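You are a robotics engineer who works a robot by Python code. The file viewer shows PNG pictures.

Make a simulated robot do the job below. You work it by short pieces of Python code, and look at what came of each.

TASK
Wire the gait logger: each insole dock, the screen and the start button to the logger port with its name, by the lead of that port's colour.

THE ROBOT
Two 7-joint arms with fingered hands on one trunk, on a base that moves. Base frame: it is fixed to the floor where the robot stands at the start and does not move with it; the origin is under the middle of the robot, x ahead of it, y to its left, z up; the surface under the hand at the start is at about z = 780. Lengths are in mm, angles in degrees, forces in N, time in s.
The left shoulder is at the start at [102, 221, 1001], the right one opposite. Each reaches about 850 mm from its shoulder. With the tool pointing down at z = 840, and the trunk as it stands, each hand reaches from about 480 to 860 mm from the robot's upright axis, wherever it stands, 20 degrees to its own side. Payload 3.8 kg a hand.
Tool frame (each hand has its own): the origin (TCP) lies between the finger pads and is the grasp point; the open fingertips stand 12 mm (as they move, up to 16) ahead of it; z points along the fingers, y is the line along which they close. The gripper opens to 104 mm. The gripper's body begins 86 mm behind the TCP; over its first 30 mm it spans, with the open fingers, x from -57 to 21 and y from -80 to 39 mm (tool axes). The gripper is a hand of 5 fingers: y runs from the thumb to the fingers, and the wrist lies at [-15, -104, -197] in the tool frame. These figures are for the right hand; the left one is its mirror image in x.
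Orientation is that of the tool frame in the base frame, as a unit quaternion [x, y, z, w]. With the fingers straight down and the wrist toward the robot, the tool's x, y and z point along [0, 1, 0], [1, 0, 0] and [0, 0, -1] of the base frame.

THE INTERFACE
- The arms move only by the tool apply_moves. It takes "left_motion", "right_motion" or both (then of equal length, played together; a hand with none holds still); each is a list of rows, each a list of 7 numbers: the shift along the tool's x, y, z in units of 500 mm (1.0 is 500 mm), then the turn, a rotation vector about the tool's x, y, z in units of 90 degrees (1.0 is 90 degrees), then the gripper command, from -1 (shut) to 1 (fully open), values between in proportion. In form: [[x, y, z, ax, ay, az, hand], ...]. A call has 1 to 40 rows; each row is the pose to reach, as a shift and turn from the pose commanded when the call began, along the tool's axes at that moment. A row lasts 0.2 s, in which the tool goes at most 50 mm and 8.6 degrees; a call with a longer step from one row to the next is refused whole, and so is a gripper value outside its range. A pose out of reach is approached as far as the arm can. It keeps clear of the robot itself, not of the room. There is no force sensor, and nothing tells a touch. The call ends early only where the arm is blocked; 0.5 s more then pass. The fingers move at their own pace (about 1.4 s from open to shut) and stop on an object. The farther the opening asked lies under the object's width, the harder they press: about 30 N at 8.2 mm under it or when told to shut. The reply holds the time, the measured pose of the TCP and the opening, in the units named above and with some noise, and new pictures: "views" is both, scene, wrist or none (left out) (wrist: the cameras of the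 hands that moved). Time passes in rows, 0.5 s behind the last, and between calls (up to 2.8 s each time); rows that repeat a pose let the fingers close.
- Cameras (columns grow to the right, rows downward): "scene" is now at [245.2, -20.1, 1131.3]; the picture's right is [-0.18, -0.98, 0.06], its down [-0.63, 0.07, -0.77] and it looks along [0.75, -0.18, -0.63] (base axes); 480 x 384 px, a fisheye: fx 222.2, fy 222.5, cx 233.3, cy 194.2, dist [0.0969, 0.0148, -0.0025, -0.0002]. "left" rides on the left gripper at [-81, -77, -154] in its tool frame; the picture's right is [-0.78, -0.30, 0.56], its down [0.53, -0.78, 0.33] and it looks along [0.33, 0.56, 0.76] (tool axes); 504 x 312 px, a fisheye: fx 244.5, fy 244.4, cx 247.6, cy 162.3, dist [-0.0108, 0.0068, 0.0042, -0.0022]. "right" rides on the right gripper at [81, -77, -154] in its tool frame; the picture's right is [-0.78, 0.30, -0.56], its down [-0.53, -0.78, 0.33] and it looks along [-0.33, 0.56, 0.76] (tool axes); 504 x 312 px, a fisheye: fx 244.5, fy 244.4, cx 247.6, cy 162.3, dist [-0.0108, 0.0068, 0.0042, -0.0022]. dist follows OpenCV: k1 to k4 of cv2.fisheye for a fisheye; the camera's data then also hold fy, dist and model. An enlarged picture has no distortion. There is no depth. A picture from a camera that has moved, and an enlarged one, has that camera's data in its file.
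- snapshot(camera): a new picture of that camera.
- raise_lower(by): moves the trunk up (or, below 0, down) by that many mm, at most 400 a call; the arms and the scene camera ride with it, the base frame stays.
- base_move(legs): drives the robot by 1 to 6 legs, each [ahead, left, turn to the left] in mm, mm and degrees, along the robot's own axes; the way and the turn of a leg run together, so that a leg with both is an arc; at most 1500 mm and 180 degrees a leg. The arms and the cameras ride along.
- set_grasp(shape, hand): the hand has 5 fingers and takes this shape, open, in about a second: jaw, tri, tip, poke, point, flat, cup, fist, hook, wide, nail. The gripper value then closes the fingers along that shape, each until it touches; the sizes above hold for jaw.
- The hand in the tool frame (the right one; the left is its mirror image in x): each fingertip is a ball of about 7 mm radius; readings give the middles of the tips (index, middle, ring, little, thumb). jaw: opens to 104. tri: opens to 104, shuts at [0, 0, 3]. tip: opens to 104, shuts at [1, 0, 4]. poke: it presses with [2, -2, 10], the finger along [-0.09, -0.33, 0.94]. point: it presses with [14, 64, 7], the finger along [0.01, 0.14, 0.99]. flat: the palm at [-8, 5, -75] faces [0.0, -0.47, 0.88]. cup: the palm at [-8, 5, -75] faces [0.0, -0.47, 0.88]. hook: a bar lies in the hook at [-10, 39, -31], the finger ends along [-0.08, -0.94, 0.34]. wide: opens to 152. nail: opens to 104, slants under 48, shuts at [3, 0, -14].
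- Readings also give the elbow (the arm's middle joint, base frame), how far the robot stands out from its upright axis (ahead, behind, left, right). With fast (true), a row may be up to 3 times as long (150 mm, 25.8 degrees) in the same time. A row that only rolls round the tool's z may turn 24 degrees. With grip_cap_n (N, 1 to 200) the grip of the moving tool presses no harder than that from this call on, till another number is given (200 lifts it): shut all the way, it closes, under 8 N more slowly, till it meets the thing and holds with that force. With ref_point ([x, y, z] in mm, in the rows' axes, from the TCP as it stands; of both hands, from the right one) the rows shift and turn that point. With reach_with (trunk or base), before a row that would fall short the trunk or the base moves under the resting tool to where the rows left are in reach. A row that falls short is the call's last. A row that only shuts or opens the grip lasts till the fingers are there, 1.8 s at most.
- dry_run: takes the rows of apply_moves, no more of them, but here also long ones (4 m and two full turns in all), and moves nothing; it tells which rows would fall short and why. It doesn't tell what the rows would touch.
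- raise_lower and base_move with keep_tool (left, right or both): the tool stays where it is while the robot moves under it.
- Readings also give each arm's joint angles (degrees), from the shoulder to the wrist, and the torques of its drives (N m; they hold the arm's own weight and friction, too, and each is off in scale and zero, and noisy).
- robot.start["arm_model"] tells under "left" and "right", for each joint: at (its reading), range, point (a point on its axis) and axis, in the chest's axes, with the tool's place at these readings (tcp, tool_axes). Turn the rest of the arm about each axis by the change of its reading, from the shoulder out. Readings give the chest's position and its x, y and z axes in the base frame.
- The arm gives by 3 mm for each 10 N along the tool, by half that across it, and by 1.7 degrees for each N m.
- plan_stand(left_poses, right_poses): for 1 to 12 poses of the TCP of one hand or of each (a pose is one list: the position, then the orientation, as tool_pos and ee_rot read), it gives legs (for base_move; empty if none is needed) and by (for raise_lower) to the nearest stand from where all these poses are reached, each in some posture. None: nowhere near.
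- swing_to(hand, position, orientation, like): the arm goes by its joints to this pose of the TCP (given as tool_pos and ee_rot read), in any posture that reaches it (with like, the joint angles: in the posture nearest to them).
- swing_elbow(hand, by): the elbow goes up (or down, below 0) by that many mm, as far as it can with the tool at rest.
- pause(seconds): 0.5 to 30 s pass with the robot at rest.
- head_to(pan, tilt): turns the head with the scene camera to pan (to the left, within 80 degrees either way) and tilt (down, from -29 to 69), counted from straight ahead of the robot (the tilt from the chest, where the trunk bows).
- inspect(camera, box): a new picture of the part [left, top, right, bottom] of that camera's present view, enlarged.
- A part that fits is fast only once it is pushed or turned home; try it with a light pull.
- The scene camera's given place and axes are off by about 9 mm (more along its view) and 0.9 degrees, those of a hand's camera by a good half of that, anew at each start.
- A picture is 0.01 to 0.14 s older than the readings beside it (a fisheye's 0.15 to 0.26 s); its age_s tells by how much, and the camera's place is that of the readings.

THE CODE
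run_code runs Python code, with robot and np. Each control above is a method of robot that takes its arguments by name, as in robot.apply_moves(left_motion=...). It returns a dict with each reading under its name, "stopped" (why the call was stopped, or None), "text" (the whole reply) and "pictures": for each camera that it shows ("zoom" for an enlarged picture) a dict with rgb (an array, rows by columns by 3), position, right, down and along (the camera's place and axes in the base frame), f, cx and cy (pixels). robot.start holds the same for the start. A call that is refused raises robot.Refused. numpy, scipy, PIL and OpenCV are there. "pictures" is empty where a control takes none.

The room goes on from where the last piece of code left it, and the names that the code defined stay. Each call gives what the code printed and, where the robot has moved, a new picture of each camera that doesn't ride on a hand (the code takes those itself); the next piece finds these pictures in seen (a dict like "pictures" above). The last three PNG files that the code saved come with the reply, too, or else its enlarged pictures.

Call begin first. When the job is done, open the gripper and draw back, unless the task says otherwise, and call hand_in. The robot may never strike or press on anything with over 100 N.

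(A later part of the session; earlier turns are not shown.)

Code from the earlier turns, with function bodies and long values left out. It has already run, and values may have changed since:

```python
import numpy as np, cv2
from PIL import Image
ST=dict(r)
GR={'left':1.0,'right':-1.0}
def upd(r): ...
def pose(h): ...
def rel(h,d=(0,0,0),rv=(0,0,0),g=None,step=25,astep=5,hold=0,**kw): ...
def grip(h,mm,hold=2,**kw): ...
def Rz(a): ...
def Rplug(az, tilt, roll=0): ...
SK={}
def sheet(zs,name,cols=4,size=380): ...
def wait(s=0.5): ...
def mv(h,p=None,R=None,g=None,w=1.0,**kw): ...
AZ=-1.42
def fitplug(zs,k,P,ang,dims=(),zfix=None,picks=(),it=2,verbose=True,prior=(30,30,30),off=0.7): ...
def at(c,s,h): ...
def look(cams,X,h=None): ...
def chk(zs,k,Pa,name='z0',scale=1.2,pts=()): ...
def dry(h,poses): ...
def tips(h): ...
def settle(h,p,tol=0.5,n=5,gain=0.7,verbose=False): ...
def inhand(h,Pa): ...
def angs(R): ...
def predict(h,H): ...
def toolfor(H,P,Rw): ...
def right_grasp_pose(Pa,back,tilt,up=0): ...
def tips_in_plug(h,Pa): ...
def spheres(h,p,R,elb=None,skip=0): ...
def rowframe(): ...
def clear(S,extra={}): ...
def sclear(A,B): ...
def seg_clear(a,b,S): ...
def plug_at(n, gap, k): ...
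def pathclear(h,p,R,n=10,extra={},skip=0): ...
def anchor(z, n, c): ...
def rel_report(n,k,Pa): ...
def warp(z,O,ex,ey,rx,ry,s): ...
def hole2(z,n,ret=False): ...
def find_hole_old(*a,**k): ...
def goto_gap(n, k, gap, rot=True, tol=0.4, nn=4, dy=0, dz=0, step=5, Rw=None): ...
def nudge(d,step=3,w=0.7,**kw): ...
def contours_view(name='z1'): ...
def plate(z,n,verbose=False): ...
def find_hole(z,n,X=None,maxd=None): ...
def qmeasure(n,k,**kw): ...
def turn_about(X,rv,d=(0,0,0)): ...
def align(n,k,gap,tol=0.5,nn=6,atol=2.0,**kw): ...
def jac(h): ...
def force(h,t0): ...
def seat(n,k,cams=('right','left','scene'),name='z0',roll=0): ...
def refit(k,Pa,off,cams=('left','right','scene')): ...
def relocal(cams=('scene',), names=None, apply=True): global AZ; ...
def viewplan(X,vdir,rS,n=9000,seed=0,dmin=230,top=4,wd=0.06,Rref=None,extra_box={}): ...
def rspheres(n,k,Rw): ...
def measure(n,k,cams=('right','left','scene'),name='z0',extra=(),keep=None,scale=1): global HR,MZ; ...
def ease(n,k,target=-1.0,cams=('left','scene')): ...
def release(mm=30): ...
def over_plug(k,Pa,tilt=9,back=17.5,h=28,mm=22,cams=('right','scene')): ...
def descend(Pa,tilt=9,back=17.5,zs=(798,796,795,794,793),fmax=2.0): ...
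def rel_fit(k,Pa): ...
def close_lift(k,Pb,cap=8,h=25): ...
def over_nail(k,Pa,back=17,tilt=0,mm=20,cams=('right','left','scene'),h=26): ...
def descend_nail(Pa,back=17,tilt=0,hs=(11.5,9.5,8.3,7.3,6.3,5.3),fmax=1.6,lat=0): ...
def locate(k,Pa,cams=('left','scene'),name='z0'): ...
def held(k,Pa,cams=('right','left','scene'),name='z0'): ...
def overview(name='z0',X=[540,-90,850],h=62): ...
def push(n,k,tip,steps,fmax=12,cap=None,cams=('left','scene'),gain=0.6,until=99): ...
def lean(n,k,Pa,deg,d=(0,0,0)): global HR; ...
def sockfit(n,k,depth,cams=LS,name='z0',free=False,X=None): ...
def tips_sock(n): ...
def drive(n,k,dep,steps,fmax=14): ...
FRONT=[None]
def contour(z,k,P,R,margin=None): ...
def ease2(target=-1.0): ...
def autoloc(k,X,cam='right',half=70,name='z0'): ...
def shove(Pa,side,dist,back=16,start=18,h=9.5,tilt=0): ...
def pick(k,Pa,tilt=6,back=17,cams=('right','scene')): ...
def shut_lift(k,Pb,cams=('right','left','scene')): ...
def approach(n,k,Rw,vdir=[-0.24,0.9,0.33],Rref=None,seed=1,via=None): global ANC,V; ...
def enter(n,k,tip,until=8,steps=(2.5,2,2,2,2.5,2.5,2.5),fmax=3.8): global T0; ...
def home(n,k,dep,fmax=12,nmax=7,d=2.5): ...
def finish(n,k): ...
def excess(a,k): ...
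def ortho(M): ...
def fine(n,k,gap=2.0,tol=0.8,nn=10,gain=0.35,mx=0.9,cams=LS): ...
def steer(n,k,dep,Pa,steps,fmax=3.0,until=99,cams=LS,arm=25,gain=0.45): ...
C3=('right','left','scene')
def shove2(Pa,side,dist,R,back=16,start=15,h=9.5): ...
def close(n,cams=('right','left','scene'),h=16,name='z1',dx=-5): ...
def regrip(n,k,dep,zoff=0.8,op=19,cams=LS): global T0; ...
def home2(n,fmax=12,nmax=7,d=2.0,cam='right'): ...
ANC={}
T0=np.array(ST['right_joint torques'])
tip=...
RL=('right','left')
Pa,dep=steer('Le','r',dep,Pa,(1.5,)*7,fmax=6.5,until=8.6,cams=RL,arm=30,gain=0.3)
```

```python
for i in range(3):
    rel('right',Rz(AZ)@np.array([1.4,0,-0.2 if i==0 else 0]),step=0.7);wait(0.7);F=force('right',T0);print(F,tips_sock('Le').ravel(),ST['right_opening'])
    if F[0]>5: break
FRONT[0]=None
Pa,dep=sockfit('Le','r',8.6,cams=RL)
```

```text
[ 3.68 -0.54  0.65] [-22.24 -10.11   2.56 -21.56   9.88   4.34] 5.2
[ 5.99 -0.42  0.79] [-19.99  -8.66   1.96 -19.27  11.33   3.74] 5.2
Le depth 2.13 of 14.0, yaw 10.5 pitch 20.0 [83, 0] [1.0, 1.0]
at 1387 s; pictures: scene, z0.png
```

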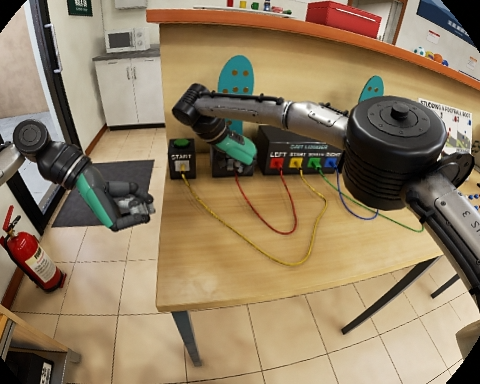

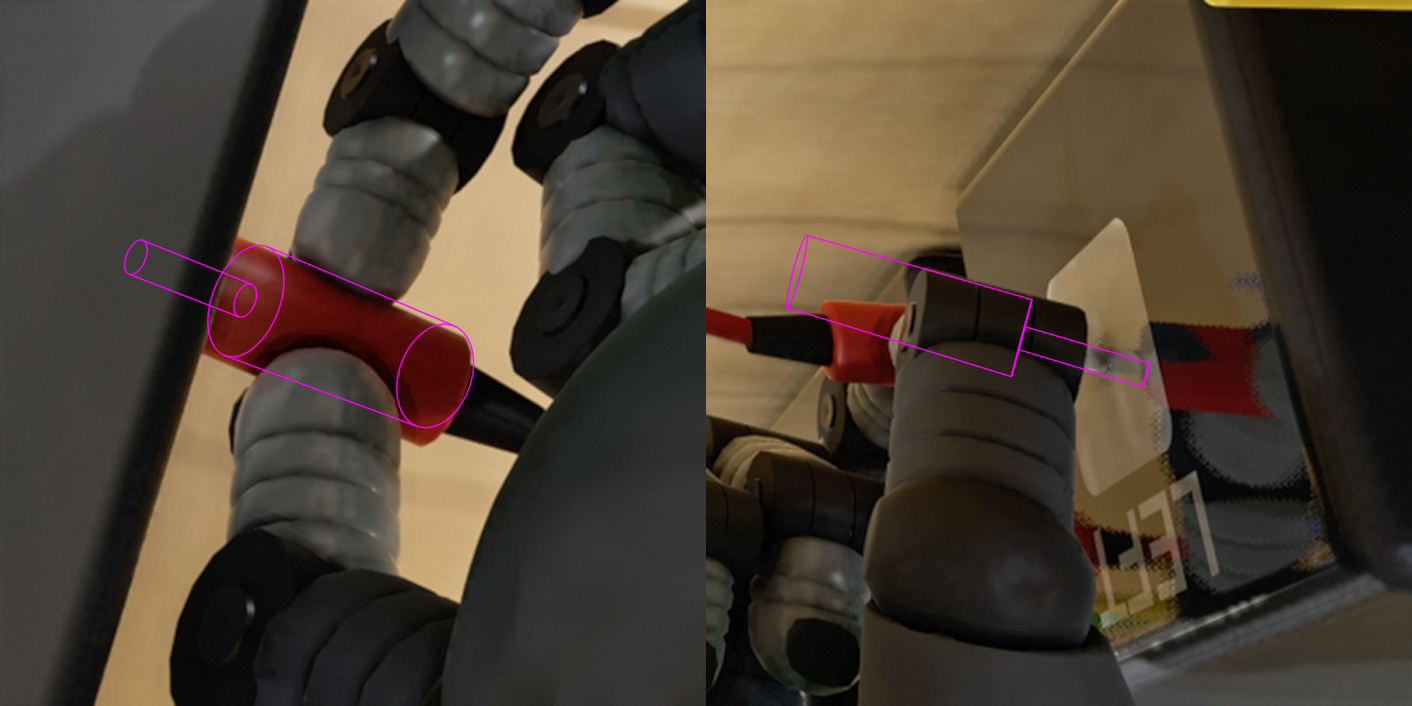

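```python
dep=regrip('Le','r',8.8,op=18,cams=RL)
zs=close('Le',h=34,dx=-20,name='z0')
```

```text
nudge [-2.7  0.   0. ] read [-0.7   0.18 -0.1 ] tq [22.62, 1.28, 5.83, -3.01, -1.3, -0.11, 0.1]
nudge [-17.28   1.14  -2.93] read [-16.41   0.29  -3.3 ] tq [21.46, 0.49, 6.66, -2.16, -0.83, -0.33, 0.04]
Le depth 8.58 of 14.0, yaw -0.7 pitch 0.4 [163, 122] [1.0, 0.15]
open 1.1 [-38.39  -5.7   -0.27 -39.93   9.02   2.33]
at 1396 s; pictures: scene, z1.png, z0.png
```

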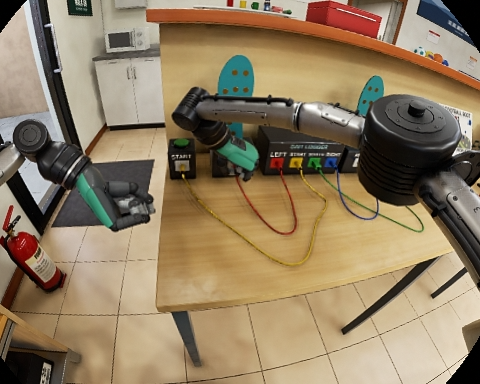

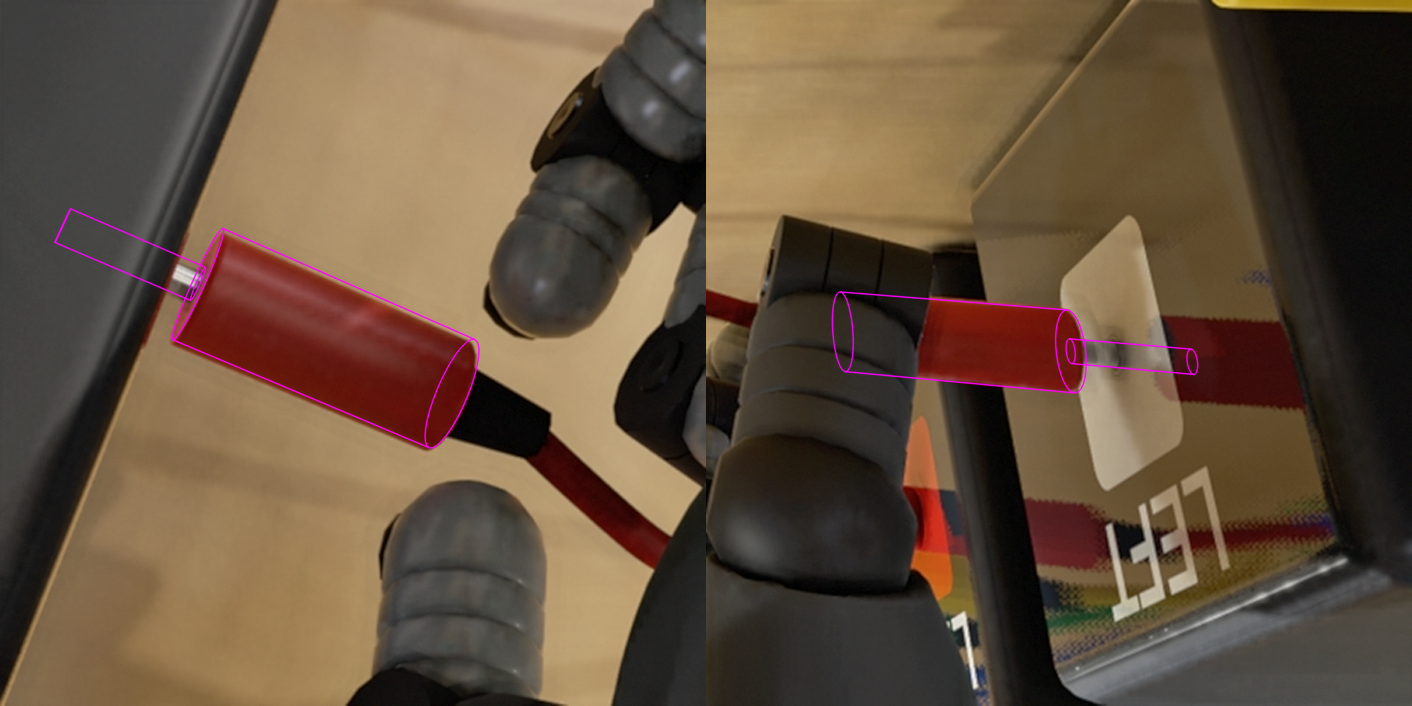

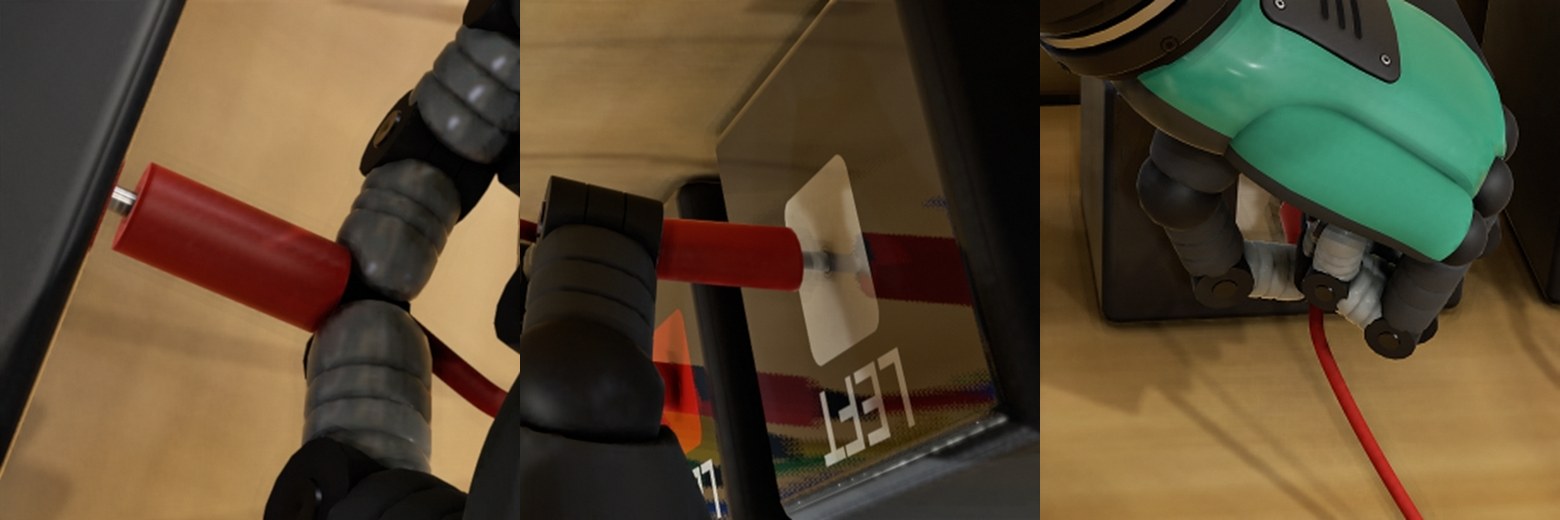

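```python
home2('Le',fmax=11.5,nmax=8,cam='left')
```

```text
F [2.77 0.32 1.18] open 0.8 [-38.75  -6.76   1.03 -40.43   7.97   2.89]
F [5.84 0.1  1.93] open 0.7 [-39.32  -6.78   0.62 -41.     7.95   2.49]
F [7.5  0.54 2.31] open 0.4 [-37.33  -7.26  -0.49 -39.36   7.6   -0.09]
F [5.53 1.03 1.63] open 0.4 [-33.27  -5.73   1.72 -35.29   9.13   2.09]
F [6.54 0.6  1.4 ] open 0.4 [-32.69  -7.84   0.11 -34.78   7.02   0.5 ]
F [10.97  1.39  1.52] open 0.4 [-31.78  -7.29   0.83 -33.83   7.57   1.18]
F [13.28  1.42  1.94] open 0.4 [-31.47  -7.29   0.82 -34.01   7.72   1.89]
at 1406 s; pictures: scene, z0.png
```

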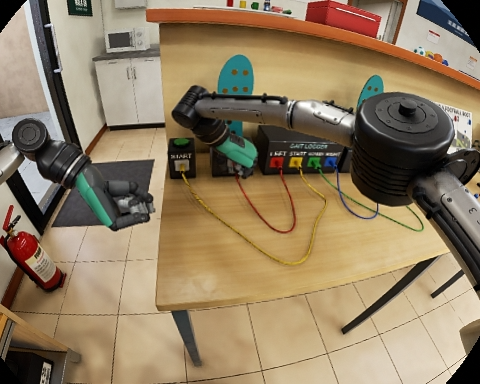

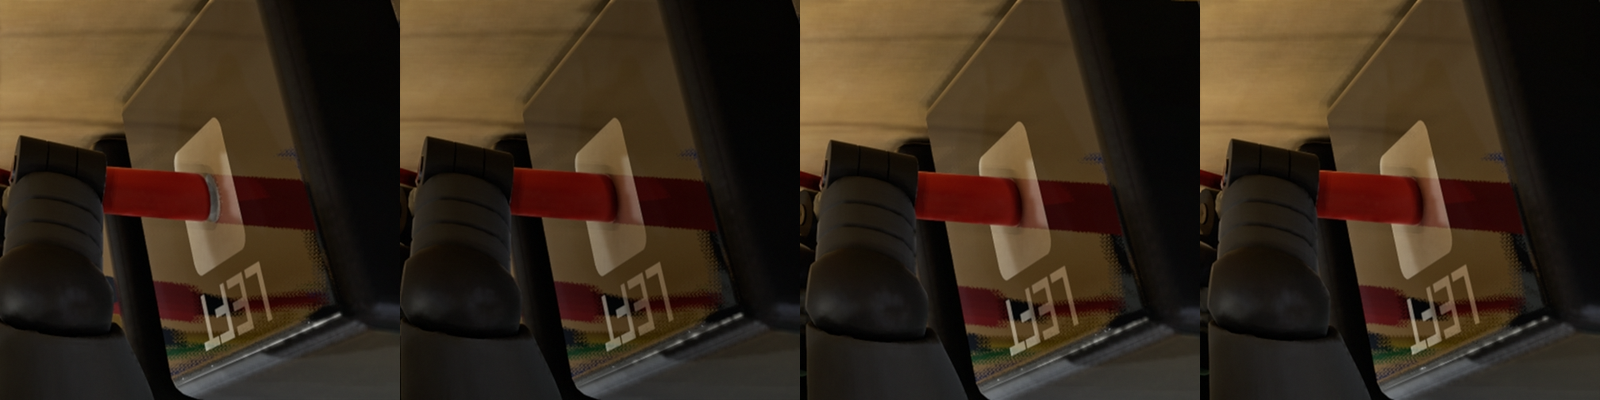

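```python
ease2()
grip('right',18,hold=2,grip_cap_n=5);wait(0.5)
R=pose('right')[1];rel('right',-R[:,2]*22,step=4);rel('right',Rz(AZ)@np.array([-40,0,22]),step=8);wait(1)
zs=close('Le',h=28,dx=-10,name='z0')
```

```text
pull [-1.63  2.08 -1.15]
at 1416 s; pictures: scene, z0.png
```

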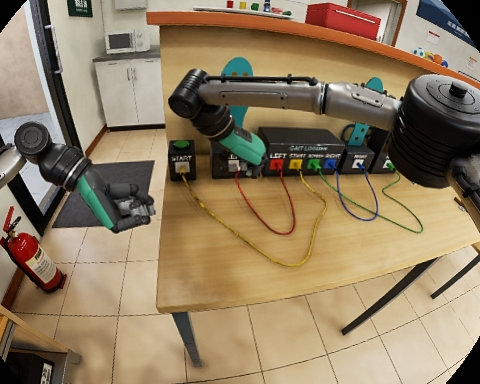

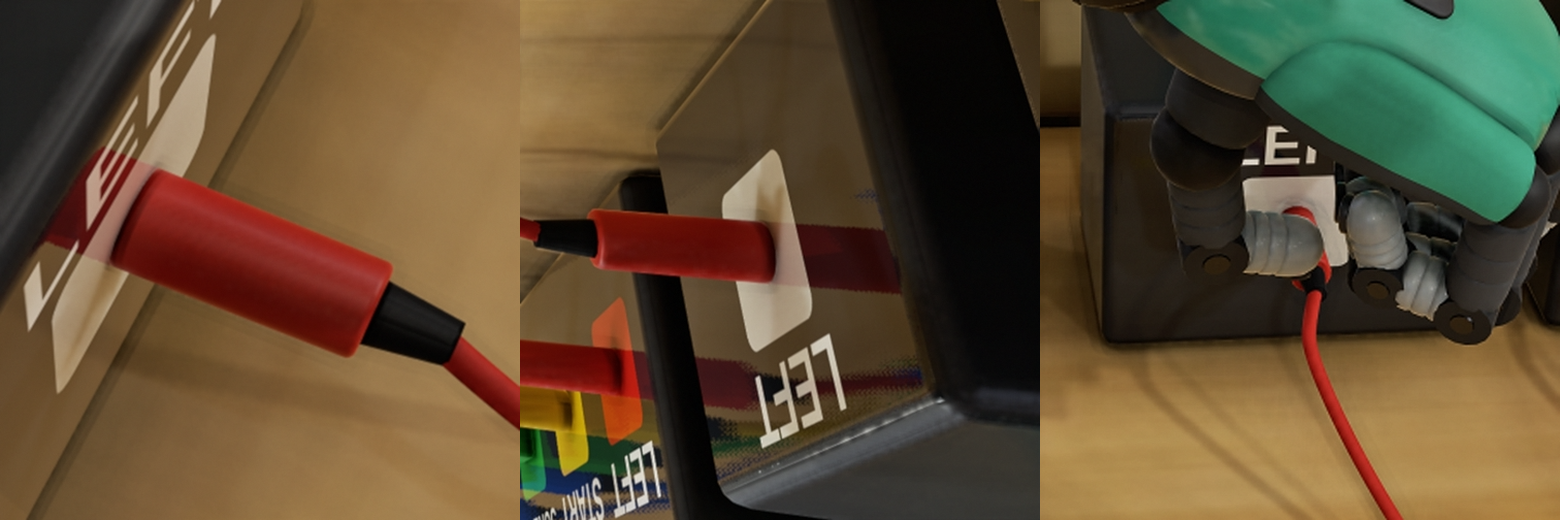

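```python
rel('right',[-25,0,45],step=15)
R=Rplug(AZ,12);ims=[]
stops=[(np.array([605,-50,905.]),['Lr','Ly']),(np.array([603,-170,905.]),['Lg','Lb']),(np.array([598,-330,905.]),['Ri','Sc'])]
dry('right',[(p,R) for p,_ in stops])
for p,_ in stops: print(pathclear('right',p,R))
```

```text
every row is in reach
right fingertips at the last pose, as now bent (base frame): [[599.0, -345.0, 917.0], [582.0, -324.0, 949.0], [564.0, -321.0, 952.0], [552.0, -319.0, 957.0], [600.0, -312.0, 919.0]]
((np.float64(78.4), 'insL', 6), 129)
((np.float64(77.0), 'insL', 6), 129)
((np.float64(77.1), 'insL', 6), 129)
at 1418 s; pictures: scene
```

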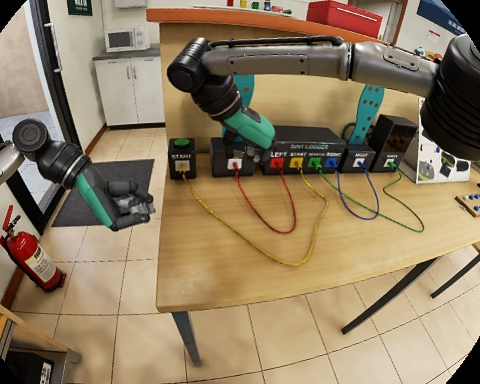

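```python
ims=[look(['left'],SK['St']+[-12,0,0],{'left':28})[0],look(['right'],SK['Le']+[-12,0,0],{'right':28})[0]]
for p,ns in stops:
    mv('right',p,R,step=25)
    for n in ns: ims.append(look(['right'],SK[n]+[-12,0,0],{'right':28})[0])
sheet(ims,'z0',4,450)
```

```text
at 1426 s; pictures: scene, z0.png
```

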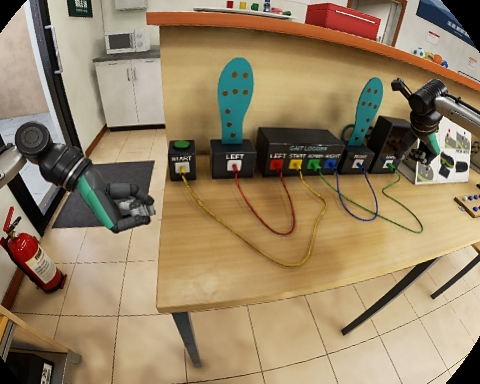

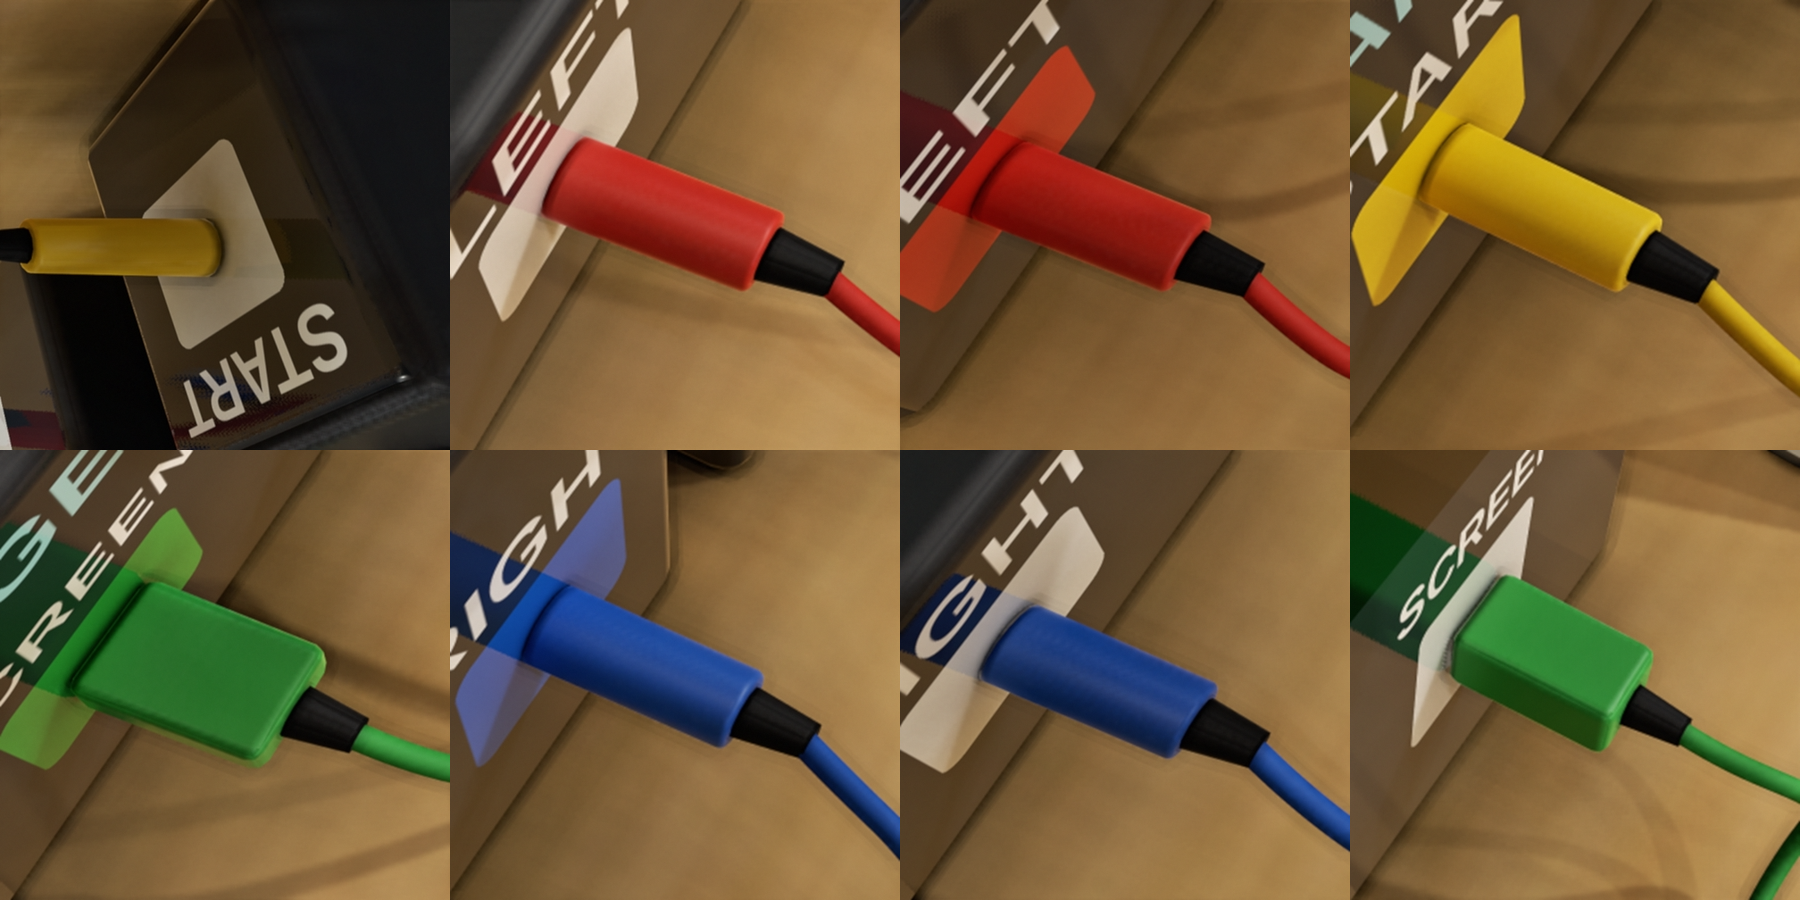

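```python
p=np.array([640,-195,905.]);print(pathclear('right',p,R))
mv('right',np.array([603,-195,905.]),R,step=20,w=0);mv('right',p,R,step=10)
ims=[look(['right'],SK[n]+[-8,0,0],{'right':22})[0] for n in ('Ly','Lg','Lb')]
print(ims[0]['position'])
sheet(ims,'z0',3,560)
```

```text
((np.float64(56.8), 'logger', 0), 369)
[ 689.4 -120.5 1073.6]
at 1430 s; pictures: scene, z0.png
```

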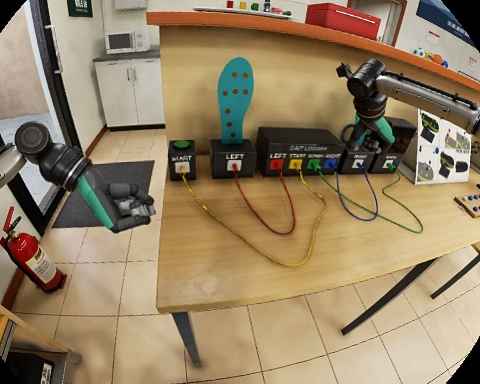

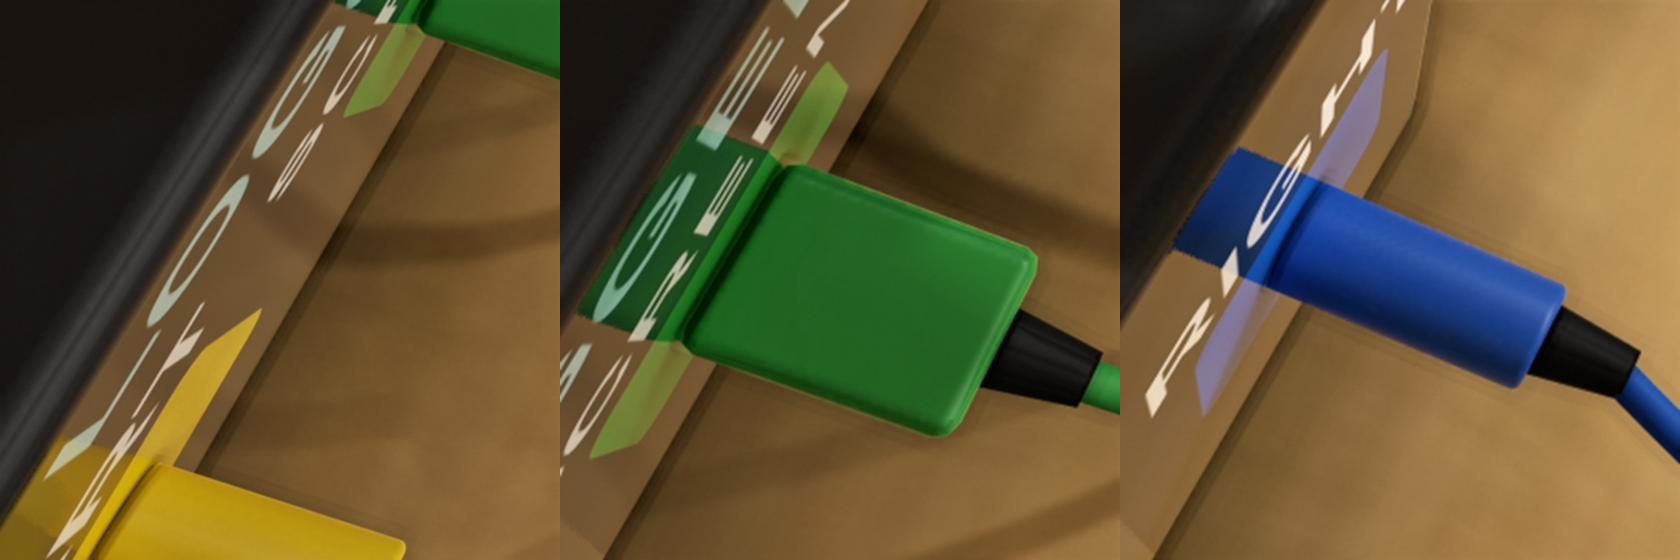

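```python
pr=np.array([500,-200,940.]);pl=pose('left')[0]+[-45,40,60]
dry('right',[(pr,R)]);dry('left',[(pl,pose('left')[1])])
mv('right',pr,R,step=20,w=0);mv('left',pl,pose('left')[1],step=15)
for h in('right','left'):
    upd(robot.set_grasp(shape='jaw',hand=h));GR[h]=1
wait(2)
print(pose('left')[0],pose('right')[0],ST['left_opening'],ST['right_opening'],ST['stands out'])
upd(robot.head_to(pan=-25,tilt=22));wait(3)
z=upd(robot.inspect(camera='scene',box=[105,40,405,280]))
Image.fromarray(z['pictures']['zoom']['rgb']).save('z0.png')
```

```text
every row is in reach
right fingertips at the last pose, as now bent (base frame): [[499.0, -218.0, 954.0], [482.0, -198.0, 986.0], [464.0, -195.0, 989.0], [452.0, -193.0, 994.0], [500.0, -185.0, 956.0]]
every row is in reach
left fingertips at the last pose, as now bent (base frame): [[488.0, 379.0, 944.0], [477.0, 374.0, 952.0], [463.0, 376.0, 962.0], [453.0, 377.0, 969.0], [496.0, 347.0, 910.0]]
[490.3 322.2 931.8] [ 498.4 -202.3  939.4] 103.0 100.8 [551.0, 316.0, 535.0, 573.0]
at 1442 s; pictures: scene, z0.png
```

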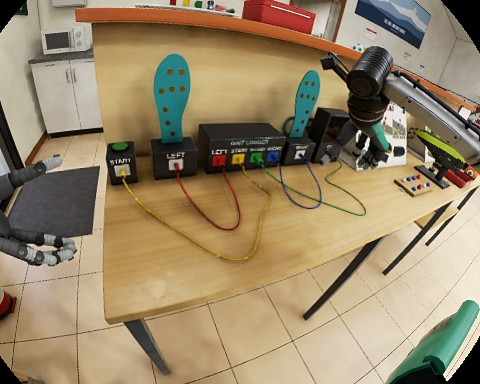

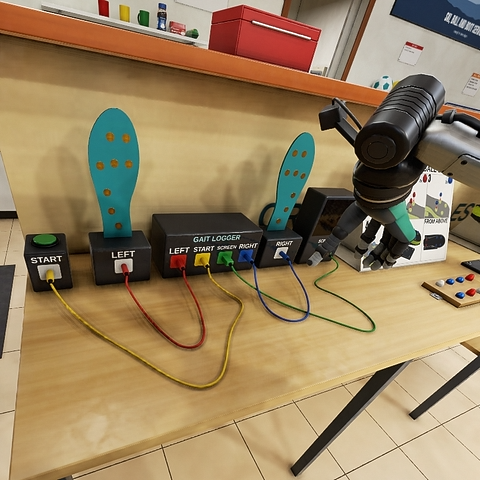

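Request:
hand_in()

```text
Handed in.
```

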